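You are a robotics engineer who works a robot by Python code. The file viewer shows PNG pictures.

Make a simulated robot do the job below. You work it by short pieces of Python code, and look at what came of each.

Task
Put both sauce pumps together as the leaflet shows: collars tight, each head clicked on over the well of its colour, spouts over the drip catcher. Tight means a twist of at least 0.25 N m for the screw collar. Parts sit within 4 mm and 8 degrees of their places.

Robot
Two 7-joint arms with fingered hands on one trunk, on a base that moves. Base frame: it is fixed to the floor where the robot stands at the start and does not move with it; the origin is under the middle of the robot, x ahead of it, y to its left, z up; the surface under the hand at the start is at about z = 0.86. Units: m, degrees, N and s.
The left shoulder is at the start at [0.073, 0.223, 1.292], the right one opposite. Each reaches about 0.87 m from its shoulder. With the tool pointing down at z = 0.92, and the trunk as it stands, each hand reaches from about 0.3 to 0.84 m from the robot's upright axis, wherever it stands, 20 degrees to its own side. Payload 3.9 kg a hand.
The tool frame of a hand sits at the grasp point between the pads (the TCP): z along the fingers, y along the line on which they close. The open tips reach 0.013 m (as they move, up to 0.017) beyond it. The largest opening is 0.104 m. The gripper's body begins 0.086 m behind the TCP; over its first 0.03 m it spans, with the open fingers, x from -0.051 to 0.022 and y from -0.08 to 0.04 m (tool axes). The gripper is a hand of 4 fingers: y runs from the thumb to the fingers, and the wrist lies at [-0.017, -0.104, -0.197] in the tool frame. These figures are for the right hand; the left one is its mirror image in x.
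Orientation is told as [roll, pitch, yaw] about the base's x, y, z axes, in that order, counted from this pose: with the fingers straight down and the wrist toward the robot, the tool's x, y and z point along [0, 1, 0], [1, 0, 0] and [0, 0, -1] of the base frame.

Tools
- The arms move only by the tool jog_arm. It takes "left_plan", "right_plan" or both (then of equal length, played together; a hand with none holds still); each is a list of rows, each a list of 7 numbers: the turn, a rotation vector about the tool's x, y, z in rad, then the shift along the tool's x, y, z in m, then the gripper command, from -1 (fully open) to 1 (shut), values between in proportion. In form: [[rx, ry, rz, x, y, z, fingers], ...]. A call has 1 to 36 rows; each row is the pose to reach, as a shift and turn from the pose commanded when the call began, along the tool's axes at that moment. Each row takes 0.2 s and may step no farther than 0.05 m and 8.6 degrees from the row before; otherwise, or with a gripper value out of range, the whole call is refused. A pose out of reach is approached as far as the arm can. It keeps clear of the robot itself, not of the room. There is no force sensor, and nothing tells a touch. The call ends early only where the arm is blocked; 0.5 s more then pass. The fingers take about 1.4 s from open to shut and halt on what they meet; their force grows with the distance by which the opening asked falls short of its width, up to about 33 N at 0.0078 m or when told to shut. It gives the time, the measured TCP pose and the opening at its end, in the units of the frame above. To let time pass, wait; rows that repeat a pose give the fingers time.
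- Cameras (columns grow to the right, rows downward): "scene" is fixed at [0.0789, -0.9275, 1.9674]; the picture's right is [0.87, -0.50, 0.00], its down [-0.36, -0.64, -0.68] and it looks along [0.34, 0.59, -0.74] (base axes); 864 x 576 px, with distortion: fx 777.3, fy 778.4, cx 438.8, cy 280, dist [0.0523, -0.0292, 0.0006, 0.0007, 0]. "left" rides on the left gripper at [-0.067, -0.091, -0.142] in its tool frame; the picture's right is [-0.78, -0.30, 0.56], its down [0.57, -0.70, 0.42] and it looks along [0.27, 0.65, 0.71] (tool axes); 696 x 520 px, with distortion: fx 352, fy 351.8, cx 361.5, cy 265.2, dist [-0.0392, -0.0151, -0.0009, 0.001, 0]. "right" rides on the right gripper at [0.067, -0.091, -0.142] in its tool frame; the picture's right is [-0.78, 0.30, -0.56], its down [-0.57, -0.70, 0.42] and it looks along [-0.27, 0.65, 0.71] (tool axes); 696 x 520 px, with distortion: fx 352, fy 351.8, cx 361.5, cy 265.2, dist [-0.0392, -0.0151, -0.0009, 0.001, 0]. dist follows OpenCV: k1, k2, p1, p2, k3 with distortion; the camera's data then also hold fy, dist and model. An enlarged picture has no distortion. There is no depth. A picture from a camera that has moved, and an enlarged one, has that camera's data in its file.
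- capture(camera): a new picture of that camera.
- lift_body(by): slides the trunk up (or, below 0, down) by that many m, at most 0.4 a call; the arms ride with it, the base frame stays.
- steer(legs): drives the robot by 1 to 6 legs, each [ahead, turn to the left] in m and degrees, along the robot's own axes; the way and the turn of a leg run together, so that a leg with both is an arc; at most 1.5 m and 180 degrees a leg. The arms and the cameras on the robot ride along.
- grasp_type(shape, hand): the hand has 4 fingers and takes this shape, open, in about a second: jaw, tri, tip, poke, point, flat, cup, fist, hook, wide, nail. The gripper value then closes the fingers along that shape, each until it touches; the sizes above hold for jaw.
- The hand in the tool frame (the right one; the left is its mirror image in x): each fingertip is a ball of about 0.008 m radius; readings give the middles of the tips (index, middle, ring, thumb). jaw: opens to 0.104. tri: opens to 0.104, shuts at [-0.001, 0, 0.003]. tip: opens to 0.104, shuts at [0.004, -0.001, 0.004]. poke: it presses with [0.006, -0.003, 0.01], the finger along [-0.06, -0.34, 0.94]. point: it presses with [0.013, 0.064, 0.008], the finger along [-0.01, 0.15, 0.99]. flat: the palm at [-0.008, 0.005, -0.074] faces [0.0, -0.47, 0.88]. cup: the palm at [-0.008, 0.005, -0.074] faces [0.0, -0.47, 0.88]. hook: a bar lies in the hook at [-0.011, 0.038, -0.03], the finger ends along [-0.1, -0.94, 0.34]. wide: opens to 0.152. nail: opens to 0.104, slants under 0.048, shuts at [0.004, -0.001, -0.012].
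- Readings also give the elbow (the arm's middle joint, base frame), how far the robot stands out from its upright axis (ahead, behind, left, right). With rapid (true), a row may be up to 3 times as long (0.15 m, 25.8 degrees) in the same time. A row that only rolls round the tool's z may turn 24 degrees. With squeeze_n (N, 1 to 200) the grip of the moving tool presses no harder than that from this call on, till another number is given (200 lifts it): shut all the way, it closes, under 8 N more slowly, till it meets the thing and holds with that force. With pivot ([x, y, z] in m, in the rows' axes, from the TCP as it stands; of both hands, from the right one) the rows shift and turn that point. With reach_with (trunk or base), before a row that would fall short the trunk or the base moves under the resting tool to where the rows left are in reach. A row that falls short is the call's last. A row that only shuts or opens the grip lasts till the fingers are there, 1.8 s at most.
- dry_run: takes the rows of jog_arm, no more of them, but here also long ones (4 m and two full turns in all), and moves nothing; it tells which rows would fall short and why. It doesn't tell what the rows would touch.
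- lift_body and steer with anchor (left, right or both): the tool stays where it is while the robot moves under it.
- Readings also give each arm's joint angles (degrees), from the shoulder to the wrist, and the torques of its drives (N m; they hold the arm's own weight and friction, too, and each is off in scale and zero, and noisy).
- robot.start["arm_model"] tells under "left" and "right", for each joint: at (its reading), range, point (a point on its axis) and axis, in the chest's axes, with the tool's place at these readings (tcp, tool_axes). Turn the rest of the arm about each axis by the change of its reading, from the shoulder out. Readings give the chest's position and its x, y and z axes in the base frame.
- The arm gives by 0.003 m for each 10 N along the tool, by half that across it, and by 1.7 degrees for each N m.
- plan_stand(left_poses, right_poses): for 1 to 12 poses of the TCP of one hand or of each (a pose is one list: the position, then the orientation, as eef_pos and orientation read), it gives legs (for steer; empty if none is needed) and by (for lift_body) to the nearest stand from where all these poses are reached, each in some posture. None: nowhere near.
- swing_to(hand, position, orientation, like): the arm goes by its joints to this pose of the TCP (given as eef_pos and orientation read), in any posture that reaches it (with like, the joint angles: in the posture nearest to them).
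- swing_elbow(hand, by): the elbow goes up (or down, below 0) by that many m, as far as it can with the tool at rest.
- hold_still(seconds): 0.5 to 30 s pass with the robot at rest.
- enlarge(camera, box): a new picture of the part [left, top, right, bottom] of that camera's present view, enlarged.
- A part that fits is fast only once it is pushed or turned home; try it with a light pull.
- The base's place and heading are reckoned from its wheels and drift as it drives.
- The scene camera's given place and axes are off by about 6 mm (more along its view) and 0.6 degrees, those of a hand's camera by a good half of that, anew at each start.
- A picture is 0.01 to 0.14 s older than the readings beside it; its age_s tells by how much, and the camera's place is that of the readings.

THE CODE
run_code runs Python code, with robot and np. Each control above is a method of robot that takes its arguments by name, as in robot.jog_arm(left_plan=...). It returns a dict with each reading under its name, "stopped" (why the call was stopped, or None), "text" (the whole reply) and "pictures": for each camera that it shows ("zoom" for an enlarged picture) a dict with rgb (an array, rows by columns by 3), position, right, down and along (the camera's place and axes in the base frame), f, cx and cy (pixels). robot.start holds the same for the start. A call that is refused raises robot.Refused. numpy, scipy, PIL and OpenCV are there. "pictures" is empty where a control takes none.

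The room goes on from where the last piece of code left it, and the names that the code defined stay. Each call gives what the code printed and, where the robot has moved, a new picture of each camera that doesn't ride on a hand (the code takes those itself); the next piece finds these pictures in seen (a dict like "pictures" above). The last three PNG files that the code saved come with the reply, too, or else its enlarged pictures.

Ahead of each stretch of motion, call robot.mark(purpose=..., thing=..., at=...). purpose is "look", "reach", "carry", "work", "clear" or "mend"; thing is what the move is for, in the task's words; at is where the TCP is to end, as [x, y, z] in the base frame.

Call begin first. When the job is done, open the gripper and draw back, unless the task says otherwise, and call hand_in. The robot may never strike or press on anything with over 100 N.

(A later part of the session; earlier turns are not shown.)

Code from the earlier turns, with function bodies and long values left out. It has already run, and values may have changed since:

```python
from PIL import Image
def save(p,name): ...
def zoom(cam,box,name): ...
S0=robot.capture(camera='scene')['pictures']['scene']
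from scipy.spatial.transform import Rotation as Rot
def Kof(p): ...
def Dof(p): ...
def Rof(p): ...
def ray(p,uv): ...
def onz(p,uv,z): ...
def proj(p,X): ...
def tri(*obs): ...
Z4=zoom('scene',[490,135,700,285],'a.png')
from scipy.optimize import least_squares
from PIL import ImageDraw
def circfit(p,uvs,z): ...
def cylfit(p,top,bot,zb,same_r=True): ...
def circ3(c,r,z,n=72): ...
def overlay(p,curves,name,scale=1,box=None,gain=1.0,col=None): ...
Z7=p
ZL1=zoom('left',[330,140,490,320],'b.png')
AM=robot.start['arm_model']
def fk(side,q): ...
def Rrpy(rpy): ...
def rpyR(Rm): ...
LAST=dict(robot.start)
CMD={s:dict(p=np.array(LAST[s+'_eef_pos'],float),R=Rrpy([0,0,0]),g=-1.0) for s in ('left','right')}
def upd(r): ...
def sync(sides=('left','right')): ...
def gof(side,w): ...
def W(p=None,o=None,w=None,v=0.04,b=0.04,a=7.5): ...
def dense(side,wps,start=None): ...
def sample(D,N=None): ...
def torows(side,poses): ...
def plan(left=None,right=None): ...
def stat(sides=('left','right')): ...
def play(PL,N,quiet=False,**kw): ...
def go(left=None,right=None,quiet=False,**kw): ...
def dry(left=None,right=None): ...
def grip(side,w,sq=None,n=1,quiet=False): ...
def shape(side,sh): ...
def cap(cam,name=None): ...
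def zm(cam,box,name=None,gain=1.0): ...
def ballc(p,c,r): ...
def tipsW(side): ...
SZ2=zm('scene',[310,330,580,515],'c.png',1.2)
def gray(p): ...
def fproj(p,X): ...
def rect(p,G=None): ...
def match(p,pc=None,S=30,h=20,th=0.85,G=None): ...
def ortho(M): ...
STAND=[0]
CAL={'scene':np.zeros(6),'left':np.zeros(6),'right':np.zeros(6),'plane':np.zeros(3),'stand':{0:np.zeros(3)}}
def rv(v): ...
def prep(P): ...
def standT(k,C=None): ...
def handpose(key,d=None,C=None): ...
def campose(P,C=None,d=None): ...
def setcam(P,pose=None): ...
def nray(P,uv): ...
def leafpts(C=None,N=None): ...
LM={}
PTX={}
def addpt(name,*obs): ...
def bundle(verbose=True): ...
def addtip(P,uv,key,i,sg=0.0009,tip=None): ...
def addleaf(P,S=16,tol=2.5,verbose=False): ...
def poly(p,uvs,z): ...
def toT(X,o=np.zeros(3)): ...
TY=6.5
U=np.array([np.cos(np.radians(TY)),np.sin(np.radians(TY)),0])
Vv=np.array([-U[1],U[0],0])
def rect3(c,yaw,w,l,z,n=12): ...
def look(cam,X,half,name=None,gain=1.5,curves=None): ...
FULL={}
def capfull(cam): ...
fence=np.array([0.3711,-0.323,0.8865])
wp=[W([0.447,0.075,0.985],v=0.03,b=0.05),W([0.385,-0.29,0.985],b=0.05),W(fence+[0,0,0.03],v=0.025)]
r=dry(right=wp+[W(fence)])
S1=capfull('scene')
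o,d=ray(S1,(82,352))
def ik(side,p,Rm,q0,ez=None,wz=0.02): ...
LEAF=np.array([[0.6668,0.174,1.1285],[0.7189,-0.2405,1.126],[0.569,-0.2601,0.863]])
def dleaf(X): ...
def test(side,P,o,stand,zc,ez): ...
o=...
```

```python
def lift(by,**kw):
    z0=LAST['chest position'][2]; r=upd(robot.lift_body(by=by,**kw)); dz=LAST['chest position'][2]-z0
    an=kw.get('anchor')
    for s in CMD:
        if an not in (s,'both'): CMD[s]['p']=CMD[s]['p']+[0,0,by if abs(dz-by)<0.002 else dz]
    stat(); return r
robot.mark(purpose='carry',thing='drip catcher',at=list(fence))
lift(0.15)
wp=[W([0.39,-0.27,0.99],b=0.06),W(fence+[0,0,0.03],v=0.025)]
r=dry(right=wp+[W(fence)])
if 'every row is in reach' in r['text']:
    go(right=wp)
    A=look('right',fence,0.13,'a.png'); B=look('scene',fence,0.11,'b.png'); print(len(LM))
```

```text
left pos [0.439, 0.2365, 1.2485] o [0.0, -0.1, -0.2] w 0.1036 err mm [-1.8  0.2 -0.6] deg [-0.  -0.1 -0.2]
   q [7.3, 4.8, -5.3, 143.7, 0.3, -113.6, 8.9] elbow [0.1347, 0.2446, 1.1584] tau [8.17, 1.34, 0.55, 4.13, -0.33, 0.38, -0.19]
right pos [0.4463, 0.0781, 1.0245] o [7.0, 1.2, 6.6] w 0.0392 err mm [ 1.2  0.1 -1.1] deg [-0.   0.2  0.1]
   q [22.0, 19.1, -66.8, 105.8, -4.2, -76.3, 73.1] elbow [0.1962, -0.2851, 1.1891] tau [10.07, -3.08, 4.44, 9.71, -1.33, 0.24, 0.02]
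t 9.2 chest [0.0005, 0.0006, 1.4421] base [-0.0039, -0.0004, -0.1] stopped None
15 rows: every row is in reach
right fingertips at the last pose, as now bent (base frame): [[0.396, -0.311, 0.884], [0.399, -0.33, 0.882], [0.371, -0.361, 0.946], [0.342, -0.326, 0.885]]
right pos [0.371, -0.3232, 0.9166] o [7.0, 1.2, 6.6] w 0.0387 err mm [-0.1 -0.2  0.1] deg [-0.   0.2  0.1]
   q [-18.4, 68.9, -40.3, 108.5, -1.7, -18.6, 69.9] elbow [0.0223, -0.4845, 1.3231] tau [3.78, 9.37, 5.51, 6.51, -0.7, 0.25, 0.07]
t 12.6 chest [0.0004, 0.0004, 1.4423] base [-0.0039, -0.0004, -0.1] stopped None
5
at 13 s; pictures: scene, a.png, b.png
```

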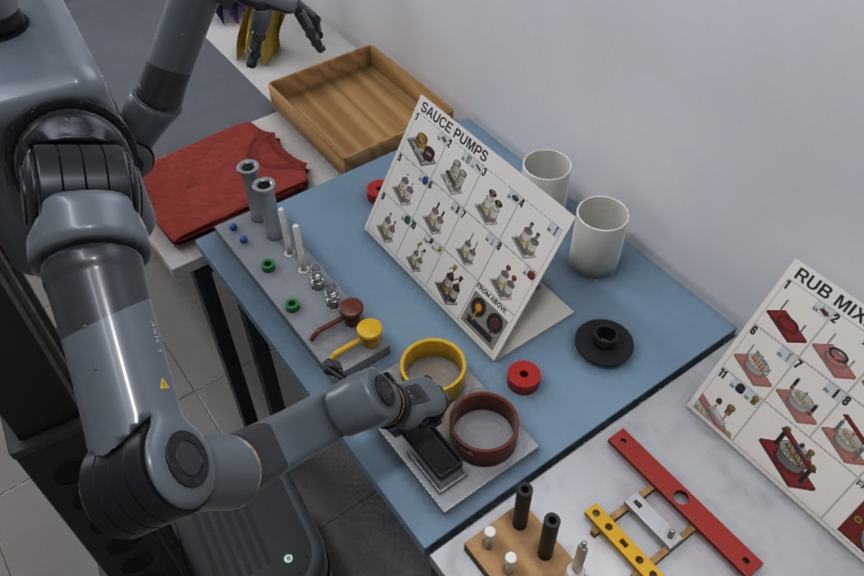

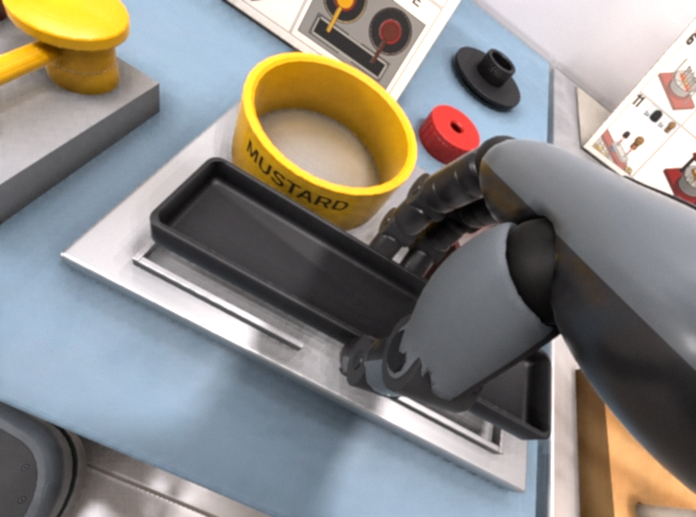

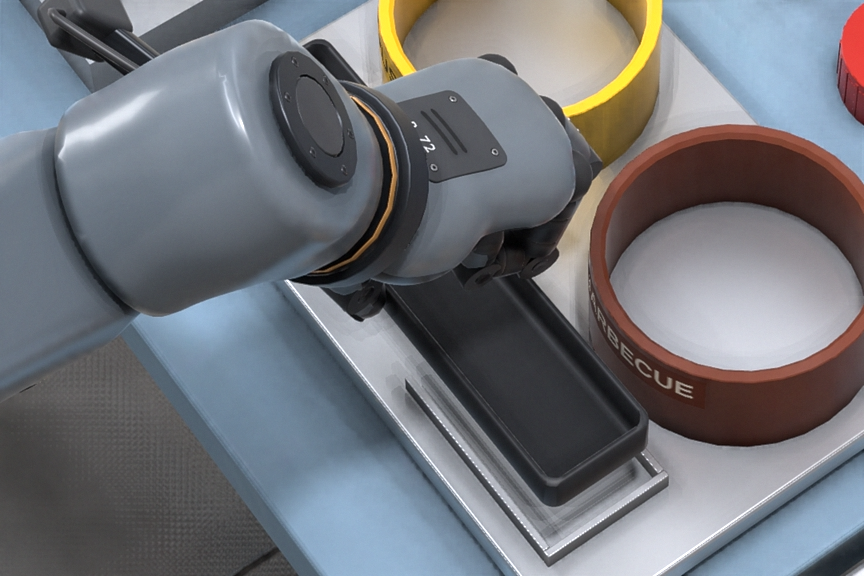

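```python
A2,B2=A,B
addpt('plateNL',(SZ2,(132,192)),(A2,(61,255)))
addpt('plateNR',(SZ2,(429,566)),(A2,(526,490)))
addpt('fenceNL',(SZ2,(174,208)),(A2,(133,260)))
addpt('fenceNR',(B2,(549,559)),(A2,(500,452)))
addpt('rackFR',(SZ2,(260,46)),(A2,(159,84)))
addpt('collarR',(A2,(458,127)))
bundle(); print(PTX)
F=poly(SZ2,[(174,208),(256,159),(502,448),(417,507)],PTX['fenceNL'][2]); print(F,F.mean(0)); fc=F.mean(0)
zt=0.878+0.9166-0.8755
cv=[rect3(fc,TY,0.043,0.206,zt),rect3(fc,TY,0.043,0.206,zt-0.018),rect3(fc,TY,0.0528,0.217,fc[2])]
A3=look('right',fc+[0,0.07,0.03],0.05,'a.png',curves=cv); A4=look('right',fc+[0,-0.09,0.03],0.06,'b.png',curves=cv); B3=look('scene',fc+[0.01,-0.07,0.03],0.05,'c.png',curves=cv)
```

```text
scene [1.5 5.2 1.7] [-0.    0.34 -0.23] sd [2.  1.8 1.9] [0.07 0.1  0.07]
left [ 4.  -0.1  1.5] [-0.1   0.1  -0.02] sd [0.8 1.  1.1] [0.12 0.1  0.1 ]
right [0.7 4.4 3.7] [-0.35 -0.18 -0.23] sd [0.6 0.7 0.9] [0.1  0.08 0.08]
stand {0: array([0., 0., 0.])}
{'leaf0': 0.23, 'leaf1': 0.35, 'leaf2': 0.44, 'leaf3': 0.55, 'leaf4': 0.77, 'pl1top': 0.42, 'pl2top': 0.78, 'pl1disc': 0.43, 'pl2disc': 0.41, 'ring1': 0.76, 'barrel2': 0.24, 'collarR': 0.64, 'collarL': 0.15, 'plateNL': 0.06, 'plateNR': 0.49, 'fenceNL': 0.2, 'fenceNR': 0.0, 'rackFR': 0.9, 'tip0': 0.04, 'tip1': 0.29, 'tip2': 1.01, 'tip3': 0.72, 'tip4': 0.39}
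stn d rms mm [0.21 0.26 0.31] deg [0.03 0.02 0.05]
{'pl1top': array([0.3565, 0.1507, 0.9987]), 'pl2top': array([0.3624, 0.0968, 0.9982]), 'pl1disc': array([0.3557, 0.151 , 0.8839]), 'pl2disc': array([0.3616, 0.0966, 0.8834]), 'ring1': array([0.3058, 0.1314, 0.8975]), 'barrel2': array([0.3499, 0.2089, 1.018 ]), 'collarR': array([ 0.5889, -0.3188,  0.8848]), 'collarL': array([0.5955, 0.2339, 0.883 ]), 'plateNL': array([ 0.3188, -0.1944,  0.8729]), 'plateNR': array([ 0.3494, -0.4608,  0.8732]), 'fenceNL': array([ 0.3327, -0.2176,  0.8768]), 'fenceNR': array([ 0.3569, -0.4344,  0.8787]), 'rackFR': array([ 0.4222, -0.1468,  0.8796])}
[[ 0.3329 -0.2176  0.8768]
 [ 0.3855 -0.2114  0.8768]
 [ 0.4108 -0.4267  0.8768]
 [ 0.3585 -0.433   0.8768]] [ 0.3719 -0.3222  0.8768]
at 13 s; pictures: a.png, b.png, c.png
```

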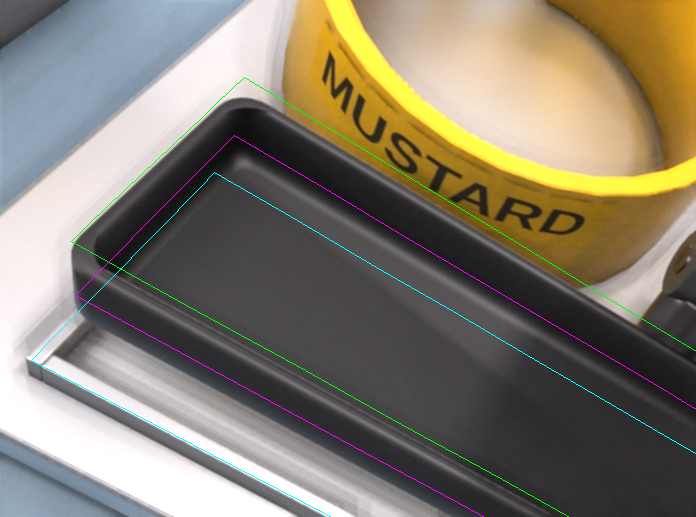

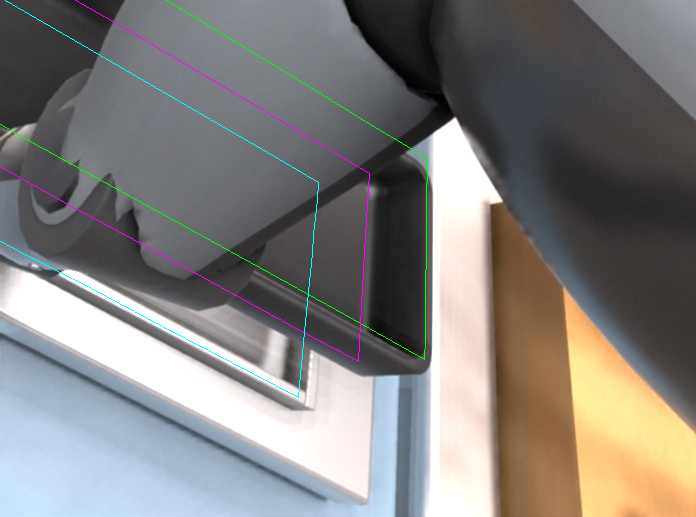

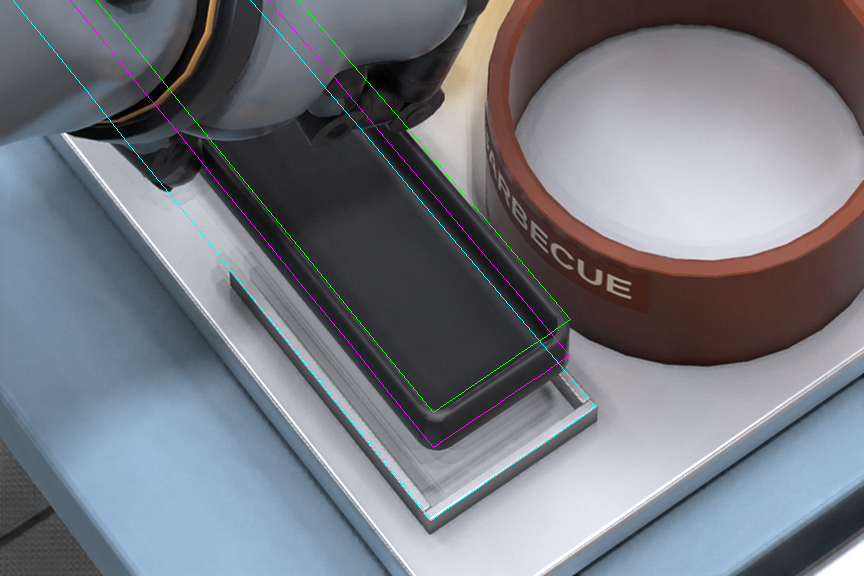

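```python
from scipy.ndimage import map_coordinates, gaussian_filter
def imf(P,sig=1.0):
    k='_f%.1f'%sig
    if k not in P: P[k]=gaussian_filter(np.sqrt(np.asarray(P['rgb']).astype(np.float32)+4),(sig,sig,0))
    return P[k]
def snap(P,uv,n,Rpx,pol=0,sig=1.0):
    im=imf(P,sig); H,Wd=im.shape[:2]; s=np.arange(-Rpx,Rpx+.01,0.5); q=uv[:,None,:]+s[None,:,None]*n[:,None,:]
    pr=np.stack([map_coordinates(im[...,c],[q[...,1],q[...,0]],order=1,mode='nearest') for c in range(3)],-1)
    g=np.gradient(pr,axis=1); mag=np.linalg.norm(g,axis=-1)
    if pol: mag=mag*(np.sign(g.sum(-1))==pol)
    mag=mag*np.exp(-0.5*(s/(1.5*Rpx))**2); k=mag[:,1:-1].argmax(1)+1; i=np.arange(len(k)); a,b,c=mag[i,k-1],mag[i,k],mag[i,k+1]
    off=s[k]+0.5*np.clip(0.5*(a-c)/np.minimum(a-2*b+c,-1e-6),-1,1)
    ok=(b>0.03)&(uv[:,0]>3)&(uv[:,0]<Wd-4)&(uv[:,1]>3)&(uv[:,1]<H-4)&(k>1)&(k<len(s)-2)
    return uv+off[:,None]*n,ok
def efit(x0,sd,edges,Rmm=(3,1.5,0.8),show=None,gain=1.5,verbose=True):
    # edges: (P, fn(x)->points along an edge, polarity)
    x0=np.array(x0,float); sd=np.array(sd,float); x=x0.copy()
    for Rm_ in Rmm:
        obs=[]
        for P,fn,pol in edges:
            X=fn(x); uv=fproj(P,X); t=np.gradient(uv,axis=0); t/=np.linalg.norm(t,axis=1)[:,None]+1e-9; n=np.c_[t[:,1],-t[:,0]]
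            ppm=P['f']/np.linalg.norm(X.mean(0)-P['position'])/1000; q,ok=snap(P,uv,n,max(2.0,Rm_*ppm),pol); obs.append((q,n,ok,ppm))
        def res(x,sep=False):
            out=[((fproj(P,fn(x))-q)*n).sum(1)[ok]/ppm/0.25 for (P,fn,_),(q,n,ok,ppm) in zip(edges,obs)]
            if sep: return out
            r=np.concatenate(out); r=np.sign(r)*np.sqrt(np.log1p(r*r)); return np.r_[r*0.5,(x-x0)/sd]
        s=least_squares(res,x,x_scale=sd); x=s.x
    if verbose: print('edges med|r| mm',[(len(r),round(float(np.median(np.abs(r)))*0.25,2)) if len(r) else None for r in res(x,True)])
    if show:
        Ps=[]; [Ps.append(e[0]) for e in edges if not any(e[0] is p for p in Ps)]; ims=[]
        for P in Ps:
            im=Image.fromarray(np.clip(np.asarray(P['rgb'])*gain,0,255).astype(np.uint8)); d=ImageDraw.Draw(im)
            for (Q,fn,_),(q,n,ok,ppm) in zip(edges,obs):
                if Q is P:
                    d.line([tuple(a) for a in fproj(P,fn(x))],fill=(0,255,0))
                    for a in q[ok]: d.ellipse([a[0]-1,a[1]-1,a[0]+1,a[1]+1],fill=(255,0,255))
            ims.append(im)
        sheet(ims,show)
    return x
def sheet(ims,name):
    if len(ims)<=2: cols=len(ims)
    else: cols=2
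    rows=int(np.ceil(len(ims)/cols)); w=max(i.width for i in ims);h=max(i.height for i in ims); S=Image.new('RGB',(w*cols,h*rows))
    for k,i in enumerate(ims): S.paste(i,(w*(k%cols),h*(k//cols)))
    S.save(name)
def boxe(a,b,n=14):
    def fn(x):
        Rm=rv([0,0,np.radians(TY)])@rv(x[3:6]); return x[:3]+(np.linspace(a,b,n)*x[6:9]/2)@Rm.T
    return fn
x0=np.r_[fc[0]-0.001,fc[1]-0.001,zt-0.011,0,0,0,0.043,0.206,0.018]
E=[(A3,boxe([1,.9,1],[1,.45,1]),0),(A3,boxe([-.7,1,1],[.7,1,1]),0),(A3,boxe([-1,.92,-1],[-1,.45,-1]),0),
   (A4,boxe([-.7,-1,1],[.6,-1,1]),0),(A4,boxe([-1,-.55,-1],[-1,-.92,-1]),0),
   (B3,boxe([1,-.35,1],[1,-.92,1]),0),(B3,boxe([-1,-.15,-1],[-1,-.92,-1]),0),(B3,boxe([-.7,-1,-1],[.7,-1,-1]),0)]
xt=efit(x0,[.005]*3+[.05]*3+[.001,.002,.001],E,show='a.png'); print(xt,np.degrees(xt[3:6]))
def fe(a,b,n=14):
    def fn(x):
        Rm=rv([0,0,x[3]]); return x[:3]+(np.linspace(a,b,n)*np.r_[x[4:6],0.012]/2)@Rm.T
    return fn
E=[(A3,fe([-1,.97,0],[-1,.5,0]),0),(B3,fe([-1,-.3,0],[-1,-.97,0]),0),(B3,fe([-.9,-1,0],[.9,-1,0]),0),(A4,fe([-1,-.3,0],[-1,-.95,0]),0)]
for z in (0.877,0.878,0.879):
    F=np.array([onz(A3,(27,361),z),onz(A4,(308,406),z),onz(B3,(430,520),z),onz(B3,(597,406),z),onz(SZ2,(174,208),z),onz(SZ2,(256,159),z)]); print(z,toT(F,fc)[:,:2].ravel()*1e3)
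print('tray',toT(xt[:3],fc)*1e3)
```

```text
edges med|r| mm [(14, 0.04), (14, 0.01), (14, 0.02), (14, 0.01), (12, 0.18), (14, 0.02), (14, 0.02), (14, 0.03)]
[ 0.37   -0.3229  0.908  -0.0186  0.006  -0.0048  0.0426  0.209   0.0181] [-1.0637  0.3442 -0.2761]
0.877 [ -26.9495  108.9047  -27.1839 -111.401   -26.7381 -108.3068   26.865  -108.3282  -26.9902  108.2483   25.9761  108.4404]
0.878 [ -27.2569  108.5837  -27.4899 -110.5389  -27.041  -108.7234   26.513  -108.7448  -27.2928  107.6334   25.625   107.8253]
0.879 [ -27.5642  108.2627  -27.796  -109.6767  -27.3439 -109.14     26.161  -109.1614  -27.5955  107.0185   25.2738  107.2102]
tray [[-1.932  -0.5301 31.1665]]
at 13 s; pictures: a.png
```

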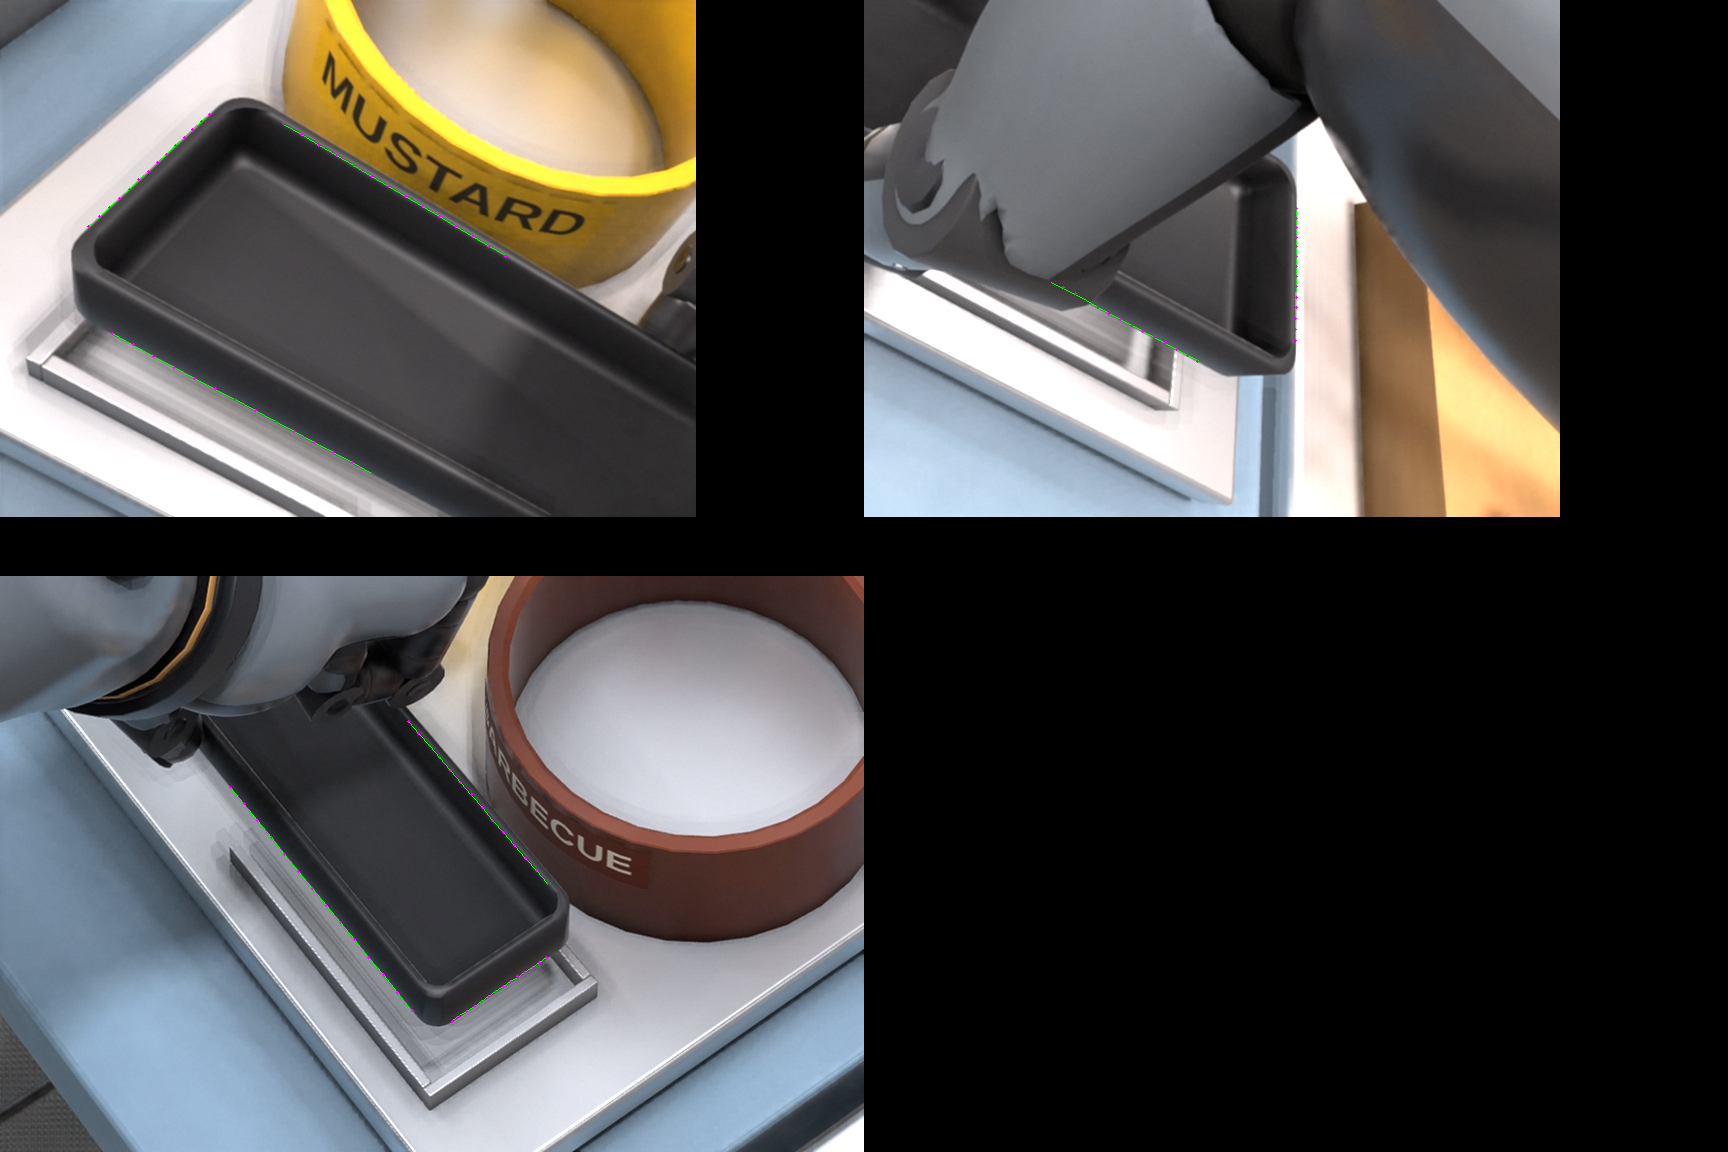

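```python
def corrected(side,piv,rot,shift):
    c=CMD[side]; Rm=rv(rot); return np.asarray(piv)+Rm@(c['p']-piv)+shift, Rm@c['R']
p1,R1_=corrected('right',xt[:3],-(rv([0,0,np.radians(TY)])@xt[3:6]),0.0014*U-0.0002*Vv)
go(right=[W(p1-[0,0,0.014],R1_,v=0.012,b=0.003),W(p1-[0,0,0.0268],v=0.006)])
cv=[rect3(fc-0.0005*U-0.0007*Vv,TY,0.0426,0.209,0.890),rect3(fc-0.0005*U-0.0007*Vv,TY,0.0426,0.209,0.872)]
A=look('right',fc,0.12,'a.png',curves=cv); B=look('scene',fc+[0.01,-0.05,0.02],0.07,'b.png',curves=cv)
```

```text
right pos [0.3717, -0.3236, 0.8904] o [8.0, 0.4, 6.7] w 0.0387 err mm [-0.8 -0.4  0.7] deg [-0.  -0.3 -0.1]
   q [-17.8, 63.7, -40.6, 102.3, -3.1, -14.9, 68.1] elbow [0.0202, -0.4743, 1.3011] tau [2.94, 9.65, 5.53, 5.68, -0.52, 0.47, 0.01]
t 14.0 chest [0.0002, 0.0004, 1.4423] base [-0.0039, -0.0004, -0.1] stopped None
at 14 s; pictures: scene, a.png, b.png
```

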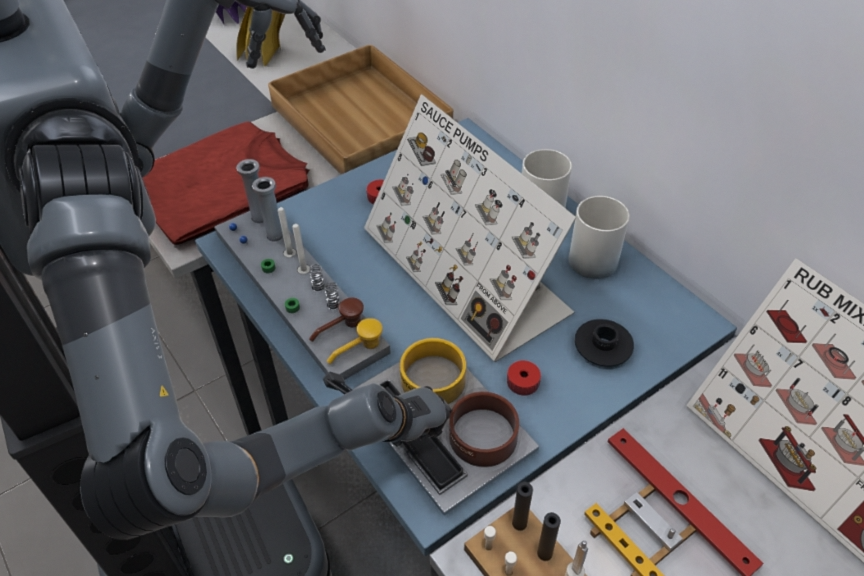

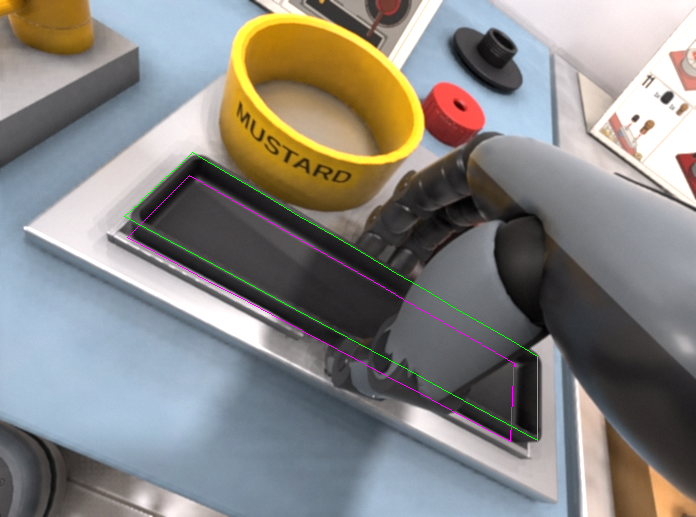

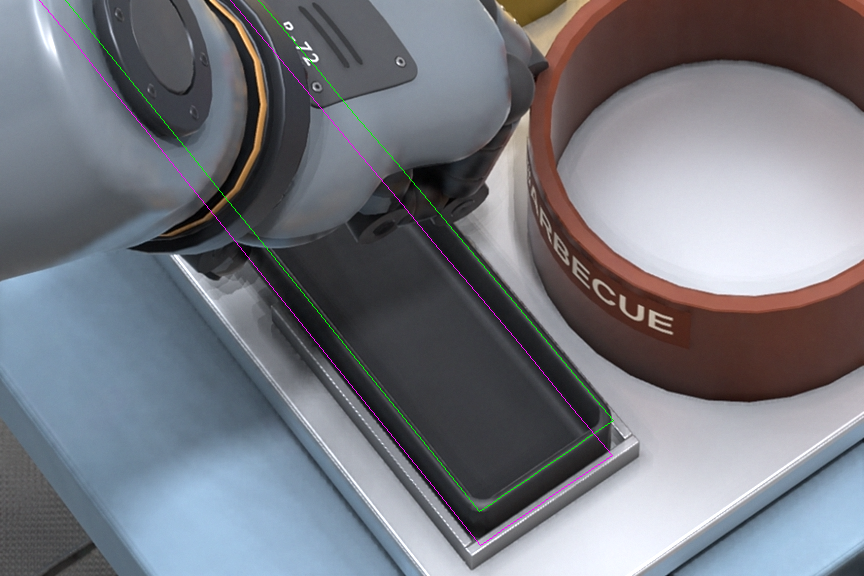

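```python
print('mast',onz(Z7,(290,480),0.2),onz(Z7,(328,574),0.2))
robot.mark(purpose='clear',thing='drip catcher',at=[0.53,-0.30,1.14])
grip('right',0.052,quiet=True)
c=CMD['right']['p']
wp=[W(c+[0,0,0.07],None,None,v=0.03),W([0.53,-0.30,1.14],[0,0,60],0.104)]
r=dry(right=wp)
if 'every row is in reach' in r['text']:
    go(right=wp)
    B=look('scene',fc+[0.04,0,0.02],0.11,'b.png',curves=cv)
```

```text
mast [-0.0542  0.1389  0.2   ] [-0.0502 -0.0262  0.2   ]
11 rows: every row is in reach
right fingertips at the last pose, as now bent (base frame): [[0.538, -0.266, 1.137], [0.557, -0.276, 1.137], [0.552, -0.321, 1.196], [0.512, -0.331, 1.138]]
right pos [0.5279, -0.301, 1.141] o [0.0, -0.1, 59.9] w 0.0961 err mm [-2.1 -1.   1. ] deg [ 0.1 -0.1 -0.1]
   q [60.9, 91.4, -77.0, 110.2, 119.1, -38.2, -44.6] elbow [0.1841, -0.4939, 1.4859] tau [12.01, 7.59, 8.62, 0.31, -0.3, 0.33, 0.01]
t 18.3 chest [-0.0006, 0.0007, 1.4397] base [-0.0039, -0.0004, -0.1] stopped None
at 18 s; pictures: scene, b.png
```

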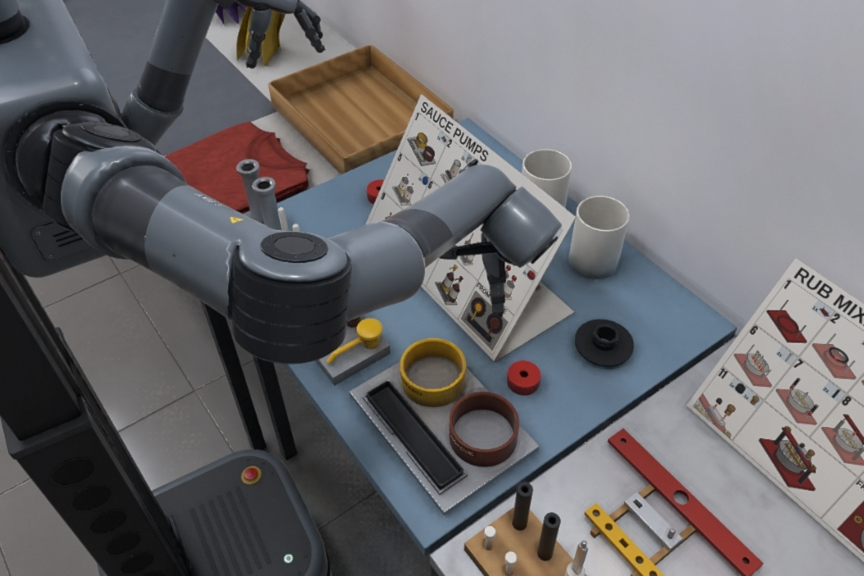

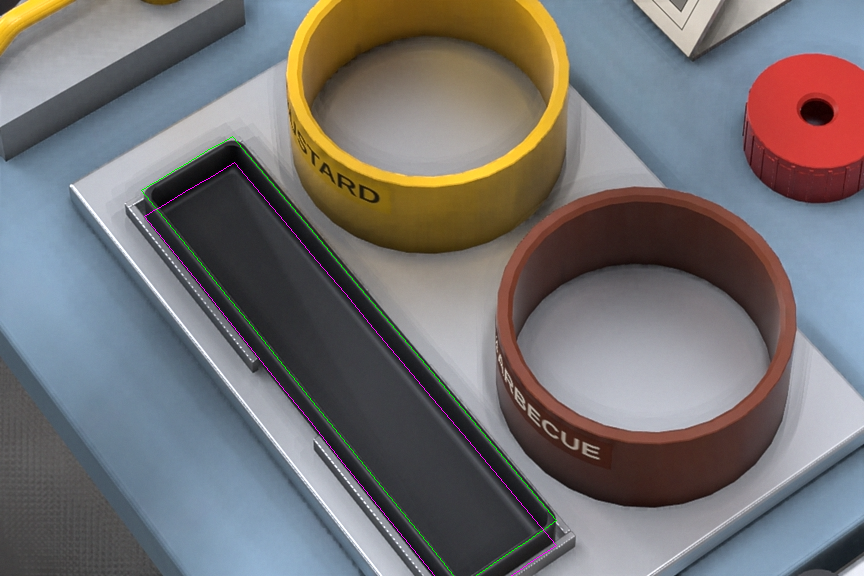

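```python
Pr=capfull('right'); Pl=capfull('left'); save(Pr,'a.png'); save(Pl,'b.png')
bundle()
def arc(i_c,i_r,i_z,a0=0,a1=360,n=40,dz=0.0,dr=0.0):
    a=np.radians(np.linspace(a0,a1,n))
    def fn(x):
        r=(x[i_r] if isinstance(i_r,int) else i_r)+dr; z=(x[i_z] if isinstance(i_z,int) else i_z)+dz
        return np.c_[x[i_c]+r*np.cos(a),x[i_c+1]+r*np.sin(a),np.full(n,z)]
    return fn
def az(P,c): d=P['position']-np.r_[c[:2],0]; return np.degrees(np.arctan2(d[1],d[0]))
SW=look('scene',[0.465,-0.315,0.9],0.11)
WELL={}
for nm,c in (('Y',[0.455,-0.2455]),('B',[0.4712,-0.382])):
    a=az(SW,c); E=[(SW,arc(0,2,4,a+100,a+260),0),(SW,arc(0,3,4,a-70,a+70),0),(SW,arc(0,2,0.872,a-20,a+70),0),(SW,arc(0,3,0.872,a+130,a+230),0)]
    WELL[nm]=efit(c+[0.055,0.050,0.916],[.005,.005,.002,.002,.005],E,show='c.png'); print(nm,WELL[nm])
print('jarR',cylfit(Z4,[(362,295),(450,233),(566,310),(478,370),(390,343),(540,265)],[(333,490),(365,533),(440,555),(500,538),(520,512)],0.86))
print('jarL',circfit(Z4,[(156,105),(243,53),(345,118),(255,174),(185,153)],0.988))
print('edge',onz(S0,(737,329),0.86),onz(S0,(467,119),0.86))
```

```text
scene [0.3 5.4 1.3] [-0.03  0.29 -0.26] sd [1.5 1.4 1.5] [0.06 0.07 0.07]
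left [ 3.7 -0.1  2. ] [-0.14  0.07 -0.02] sd [0.7 0.8 0.9] [0.09 0.08 0.09]
right [0.5 4.3 4.1] [-0.41 -0.21 -0.2 ] sd [0.5 0.5 0.8] [0.07 0.06 0.08]
stand {0: array([0., 0., 0.])}
{'leaf0': 0.23, 'leaf1': 0.36, 'leaf2': 0.44, 'leaf3': 0.55, 'leaf4': 0.77, 'leaf5': 0.31, 'leaf6': 0.32, 'pl1top': 0.42, 'pl2top': 0.8, 'pl1disc': 0.42, 'pl2disc': 0.39, 'ring1': 0.74, 'barrel2': 0.24, 'collarR': 0.64, 'collarL': 0.15, 'plateNL': 0.08, 'plateNR': 0.51, 'fenceNL': 0.17, 'fenceNR': 0.02, 'rackFR': 0.9, 'tip0': 0.29, 'tip1': 0.45, 'tip2': 0.85, 'tip3': 0.82, 'tip4': 0.44}
stn d rms mm [0.22 0.26 0.23] deg [0.03 0.02 0.04]
edges med|r| mm [(40, 0.04), (39, 0.09), (40, 0.05), (38, 0.07)]
Y [ 0.4537 -0.2446  0.0553  0.0496  0.916 ]
edges med|r| mm [(40, 0.06), (39, 0.08), (15, 0.09), (40, 0.05)]
B [ 0.4688 -0.3803  0.0552  0.0496  0.9162]
jarR (array([ 0.8702, -0.1498,  0.0486,  0.9882]), np.float64(0.0006837587657504765))
jarL (array([0.8644, 0.0186]), np.float64(0.048511495109629474), np.float64(0.00028663791353808477))
edge [ 0.9898 -0.4166  0.86  ] [0.9    0.3741 0.86  ]
at 23 s; pictures: a.png, b.png, c.png
```

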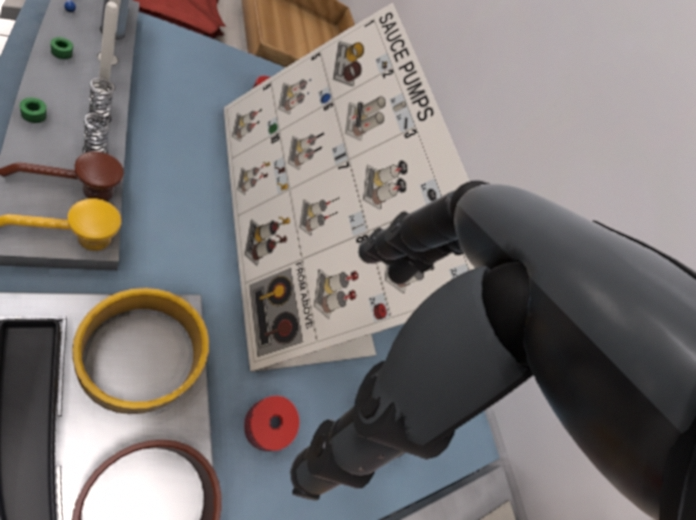

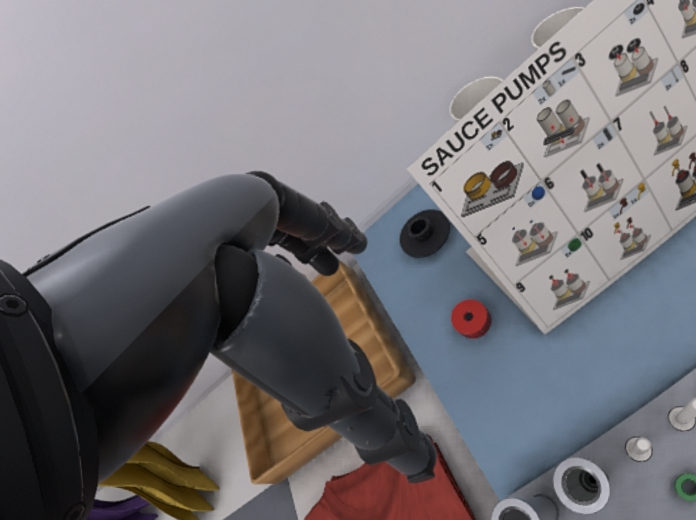

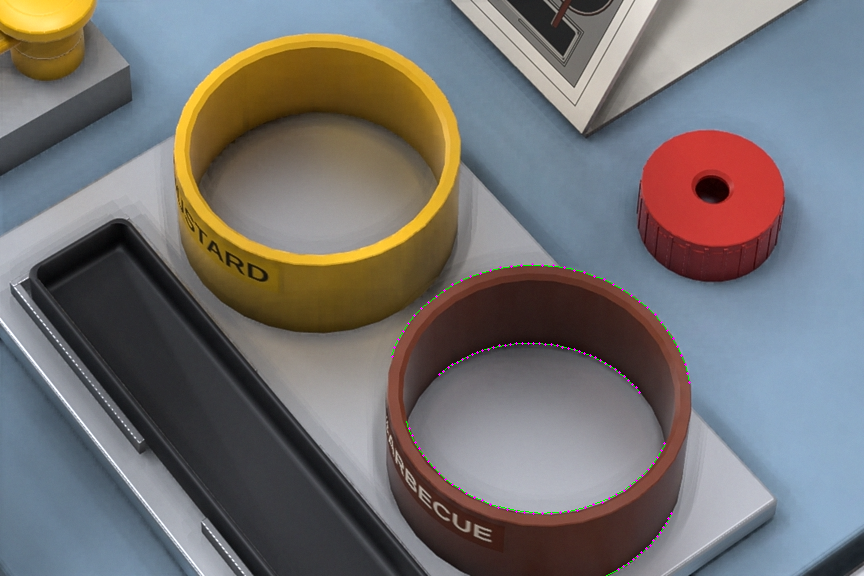

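```python
def dryw(side,pts,off=(0,0,0)):
    poses=[(np.array(p,float)-off,Rrpy(o),CMD[side]['g']) for p,o in pts]
    r=robot.dry_run(**{side+'_plan':torows(side,poses)}); print(r['text'].split('\n')[0]); return r
off=np.array([0.25,-0.05,0])
JR=np.array([0.8702,-0.1498]);JL=np.array([0.8644,0.0186]);WY=WELL['Y'][:2];WB=WELL['B'][:2]
for yw in (85,60,40):
  dryw('right',[([*JR,1.05],[0,0,85]),([*JR,0.966],[0,0,85]),([*JR,1.06],[0,0,85]),([0.8,-0.37,1.06],[0,0,75]),([0.55,-0.37,1.06],[0,0,yw]),([*WY,1.06],[0,0,yw]),([*WY,0.978],[0,0,yw]),([*WY,1.06],[0,0,yw]),
    ([0.6,-0.37,1.1],[0,0,70]),([0.82,-0.35,1.1],[0,0,80]),([*JL,1.05],[0,0,85]),([*JL,0.966],[0,0,85]),([*JL,1.06],[0,0,85]),([0.86,-0.15,1.06],[0,0,85]),([0.8,-0.37,1.06],[0,0,75]),([*WB,1.06],[0,0,yw]),([*WB,0.978],[0,0,yw])],off)
LIDL=tri((ZL1,(252,113)),(Pl,(421,228)))[0]; print(LIDL)
for yw in (-20,-45):
  dryw('left',[([0.79,0.24,1.05],[0,0,yw]),([0.797,0.222,0.885],[0,0,yw])],off)
```

```text
right hand would fall short: row 6, 7, 8 (row 6: joint 4, 5 at its end (1 is at the shoulder); short by 0.027 m and 0.0 degrees; another posture of the arm reaches the last pose; with reach_with the robot looks for a place from which the rows are in reach)
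right hand would fall short: row 6, 7, 8, 9 (row 6: joint 4, 5 at its end (1 is at the shoulder); short by 0.08 m and 0.0 degrees; another posture of the arm reaches the last pose; with reach_with the robot looks for a place from which the rows are in reach)
right hand would fall short: row 6, 8, 9, 10, 11, 12, 13, 14, 15, 16, 17 (row 6: joint 1, 4 at its end (1 is at the shoulder); short by 0.129 m and 0.0 degrees; another posture of the arm reaches the last pose; with reach_with the robot looks for a place from which the rows are in reach)
[0.776  0.2195 0.9074]
every row is in reach
every row is in reach
at 25 s; pictures: scene
```

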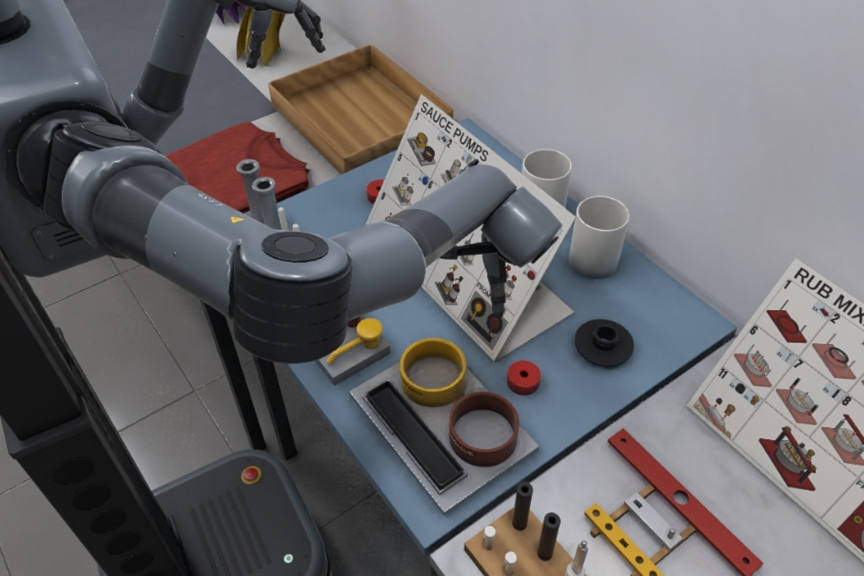

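```python
for sx in (0.21,0.23):
 for yw in (95,115):
  off=np.array([sx,-0.045,0]); print(sx,yw,end=' ')
  dryw('right',[([*JR,1.05],[0,0,80]),([*JR,0.966],[0,0,80]),([*JR,1.045],[0,0,80]),([0.8,-0.37,1.045],[0,0,80]),([0.55,-0.36,1.045],[0,0,yw]),([*WY,1.045],[0,0,yw]),([*WY,0.978],[0,0,yw]),([*WY,1.035],[0,0,yw]),
    ([0.6,-0.37,1.08],[0,0,90]),([0.82,-0.35,1.08],[0,0,80]),([*JL,1.05],[0,0,80]),([*JL,0.966],[0,0,80]),([*JL,1.045],[0,0,80]),([0.86,-0.15,1.045],[0,0,80]),([0.8,-0.37,1.045],[0,0,80]),([*WB,1.045],[0,0,80]),([*WB,0.978],[0,0,80])],off)
```

```text
0.21 95 right hand would fall short: row 12 (row 12: the arm is stretched; short by 0.022 m and 0.0 degrees; another posture of the arm reaches the last pose; with reach_with the robot looks for a place from which the rows are in reach)
0.21 115 right hand would fall short: row 12 (row 12: the arm is stretched; short by 0.028 m and 0.0 degrees; another posture of the arm reaches the last pose; with reach_with the robot looks for a place from which the rows are in reach)
0.23 95 right hand would fall short: row 6 (row 6: joint 4, 6 at its end (1 is at the shoulder); short by 0.01 m and 0.0 degrees; another posture of the arm reaches the last pose; with reach_with the robot looks for a place from which the rows are in reach)
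0.23 115 every row is in reach
at 27 s; pictures: scene
```

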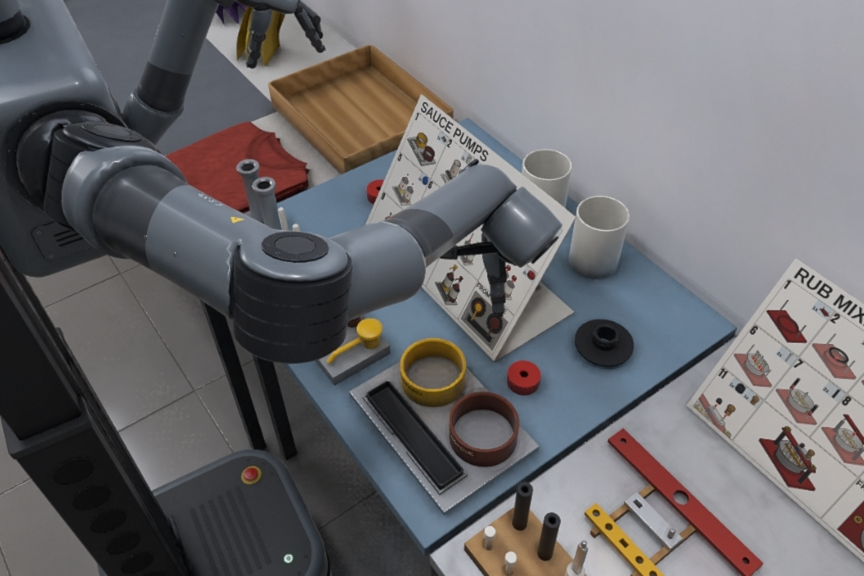

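```python
robot.mark(purpose='reach',thing='jar',at=[0.87,-0.15,0.966])
def drive(legs,**kw):
    b0=np.array(LAST['robot x, y, heading'],float); r=upd(robot.steer(legs=legs,**kw)); print(r['text'][:200] if r['stopped'] else '')
    sync(); k=max(CAL['stand'])+1; CAL['stand'][k]=CAL['stand'][STAND[0]].copy(); STAND[0]=k; stat(); return r
drive([[0.12,-21.8],[0.12,21.8]])
shape('right','wide')
Pr=capfull('right'); Pl=capfull('left'); save(Pr,'a.png'); save(Pl,'b.png')
print(addleaf(Pr,40,verbose=True),addleaf(Pl,40,verbose=True))
```

```text
left pos [0.6804, 0.1752, 1.2482] o [0.0, 0.1, -1.3] w 0.1036 err mm [0. 0. 0.] deg [0. 0. 0.]
   q [7.8, 4.8, -5.3, 143.8, 0.3, -114.2, 9.0] elbow [0.3784, 0.193, 1.1567] tau [8.26, 1.55, 0.65, 3.97, -0.32, 0.38, -0.24]
right pos [0.7551, -0.3605, 1.14] o [0.0, -0.1, 58.5] w 0.096 err mm [0. 0. 0.] deg [0. 0. 0.]
   q [60.7, 91.3, -76.8, 110.0, 119.1, -38.3, -44.6] elbow [0.4057, -0.5427, 1.4855] tau [11.91, 8.74, 8.2, 0.98, -0.35, 0.3, 0.03]
t 30.7 chest [0.2351, -0.0483, 1.4401] base [0.2338, -0.0504, -1.1] stopped None
wide 0.1508 [[0.0157, 0.0822, -0.0141], [-0.0104, 0.0831, -0.0127], [-0.0362, 0.0789, -0.0136], [0.0003, -0.0833, -0.0142]]
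85 83 [2.0404 2.2902] [1.6552 2.2534]
39 37 [2.9    2.4211] [0.24   0.3886]
83 37
at 32 s; pictures: scene, a.png, b.png
```

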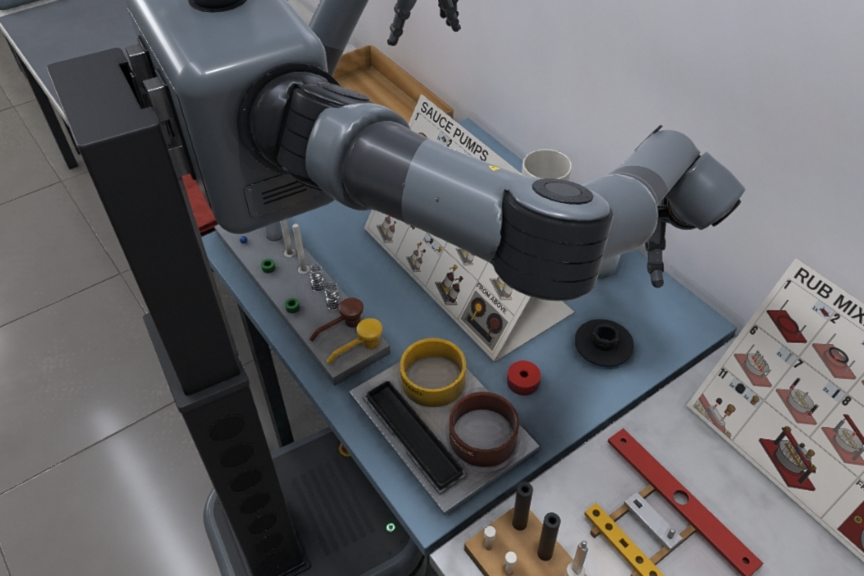

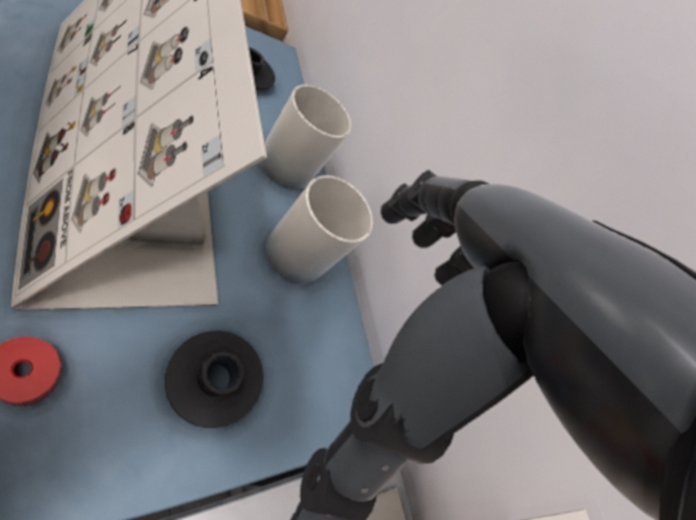

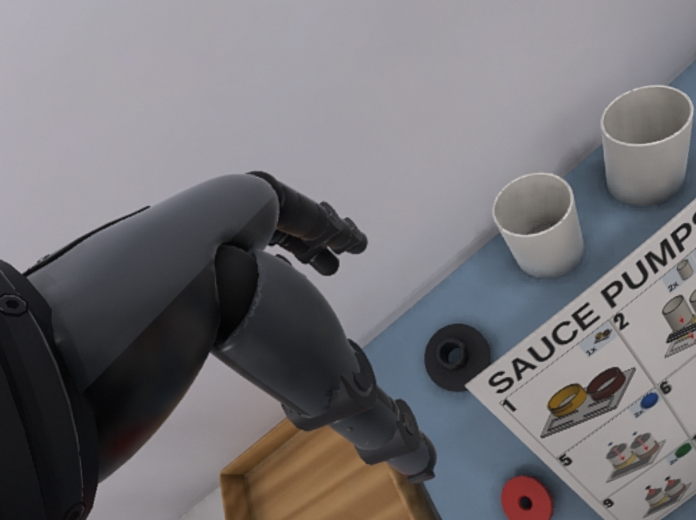

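```python
PrA,PlA=Pr,Pl
addpt('collarR',(PrA,(22,369))); addpt('collarL',(PlA,(524,501)))
bundle(False); print(addleaf(PrA,10,1.5,True),addleaf(PlA,10,1.5,True)); bundle()
def meas(s):
    Rs,ts=standT(STAND[0]); return Rs@np.array(LAST[s+'_eef_pos'])+ts,Rs@Rrpy(LAST[s+'_orientation'])
def sync(sides=('left','right')):
    for s in sides: CMD[s]['p'],CMD[s]['R']=meas(s)
def stat(sides=('left','right')):
    for s in sides:
        p,Rm=meas(s); e=p-CMD[s]['p']; er=np.degrees(Rot.from_matrix(Rm@CMD[s]['R'].T).as_rotvec())
        print(s,'pos',p,'o',np.round(rpyR(Rm),1),'w',LAST[s+'_width'],'err mm',np.round(e*1e3,1),'deg',np.round(er,1))
        print('   q',LAST[s+'_joint angles'],'elbow',LAST[s+'_elbow'],'tau',LAST[s+'_joint torques'])
    print('t',LAST['t'],'chest z',LAST['chest position'][2],'stopped',LAST['stopped'])
def best(s): return handpose(capfull(s)['stn'])
for s in ('left','right'): CMD[s]['p'],CMD[s]['R']=best(s)
stat()
JZr=look('right',[0.867,-0.07,0.95],0.13); JZl=look('left',[0.867,-0.07,0.95],0.13)
def jarfit(c,Ps,show,zb=None):
    E=[]
    for P in Ps:
        a=az(P,c); E+=[(P,arc(0,2,3,a+95,a+265),0)]
        if zb and P in []: pass
    return efit([c[0],c[1],0.0486,0.988],[.004,.004,.001,.004],E,show=show)
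JRf=jarfit(JR,[JZr,JZl,Z4],'a.png'); JLf=jarfit(JL,[JZr,JZl,Z4],'b.png'); print(JRf,JLf)
```

```text
85 76 [-0.018   0.0334] [0.4064 0.294 ]
38 38 [-0.0135  0.01  ] [0.1791 0.1216]
76 38
scene [0.8 5.5 1.4] [-0.03  0.32 -0.27] sd [1.4 1.4 1.5] [0.05 0.06 0.07]
left [3.6 0.4 1.9] [-0.12  0.09  0.01] sd [0.7 0.8 0.9] [0.07 0.07 0.08]
right [0.4 4.6 4.3] [-0.39 -0.2  -0.22] sd [0.5 0.5 0.7] [0.06 0.05 0.07]
stand {0: array([0., 0., 0.]), 1: array([ 0.0007, -0.001 ,  0.0043])}
{'leaf0': 0.23, 'leaf1': 0.37, 'leaf2': 0.44, 'leaf3': 0.55, 'leaf4': 0.78, 'leaf5': 0.31, 'leaf6': 0.32, 'leaf7': 0.41, 'leaf8': 0.32, 'pl1top': 0.41, 'pl2top': 0.77, 'pl1disc': 0.42, 'pl2disc': 0.39, 'ring1': 0.73, 'barrel2': 0.24, 'collarR': 0.93, 'collarL': 0.31, 'plateNL': 0.12, 'plateNR': 0.56, 'fenceNL': 0.16, 'fenceNR': 0.06, 'rackFR': 0.93, 'tip0': 0.24, 'tip1': 0.41, 'tip2': 0.73, 'tip3': 0.9, 'tip4': 0.43}
stn d rms mm [0.24 0.27 0.28] deg [0.03 0.02 0.05]
left pos [0.6784 0.1792 1.25  ] o [ 0.   0.  -1.1] w 0.1036 err mm [-0.3  1.1 -0.3] deg [0.  0.1 0.1]
   q [7.9, 4.8, -5.3, 143.9, 0.3, -114.2, 9.0] elbow [0.3784, 0.193, 1.1567] tau [7.63, 0.9, 0.61, 3.98, -0.35, 0.44, -0.22]
right pos [ 0.7576 -0.3606  1.1418] o [ 0.   0.  58.7] w 0.1508 err mm [ 0.2 -0.2  0.9] deg [-0.1  0.1 -0.1]
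   q [60.7, 91.3, -76.8, 110.0, 119.1, -38.3, -44.7] elbow [0.4057, -0.5427, 1.4855] tau [11.83, 8.15, 8.56, 0.91, -0.32, 0.5, -0.02]
t 31.6 chest z 1.4401 stopped None
edges med|r| mm [(40, 0.1), (26, 0.07), (40, 0.06)]
edges med|r| mm [(40, 0.19), (40, 0.12), (38, 0.06)]
[ 0.8704 -0.1497  0.048   0.9885] [0.8636 0.018  0.0479 0.9887]
at 32 s; pictures: a.png, b.png
```

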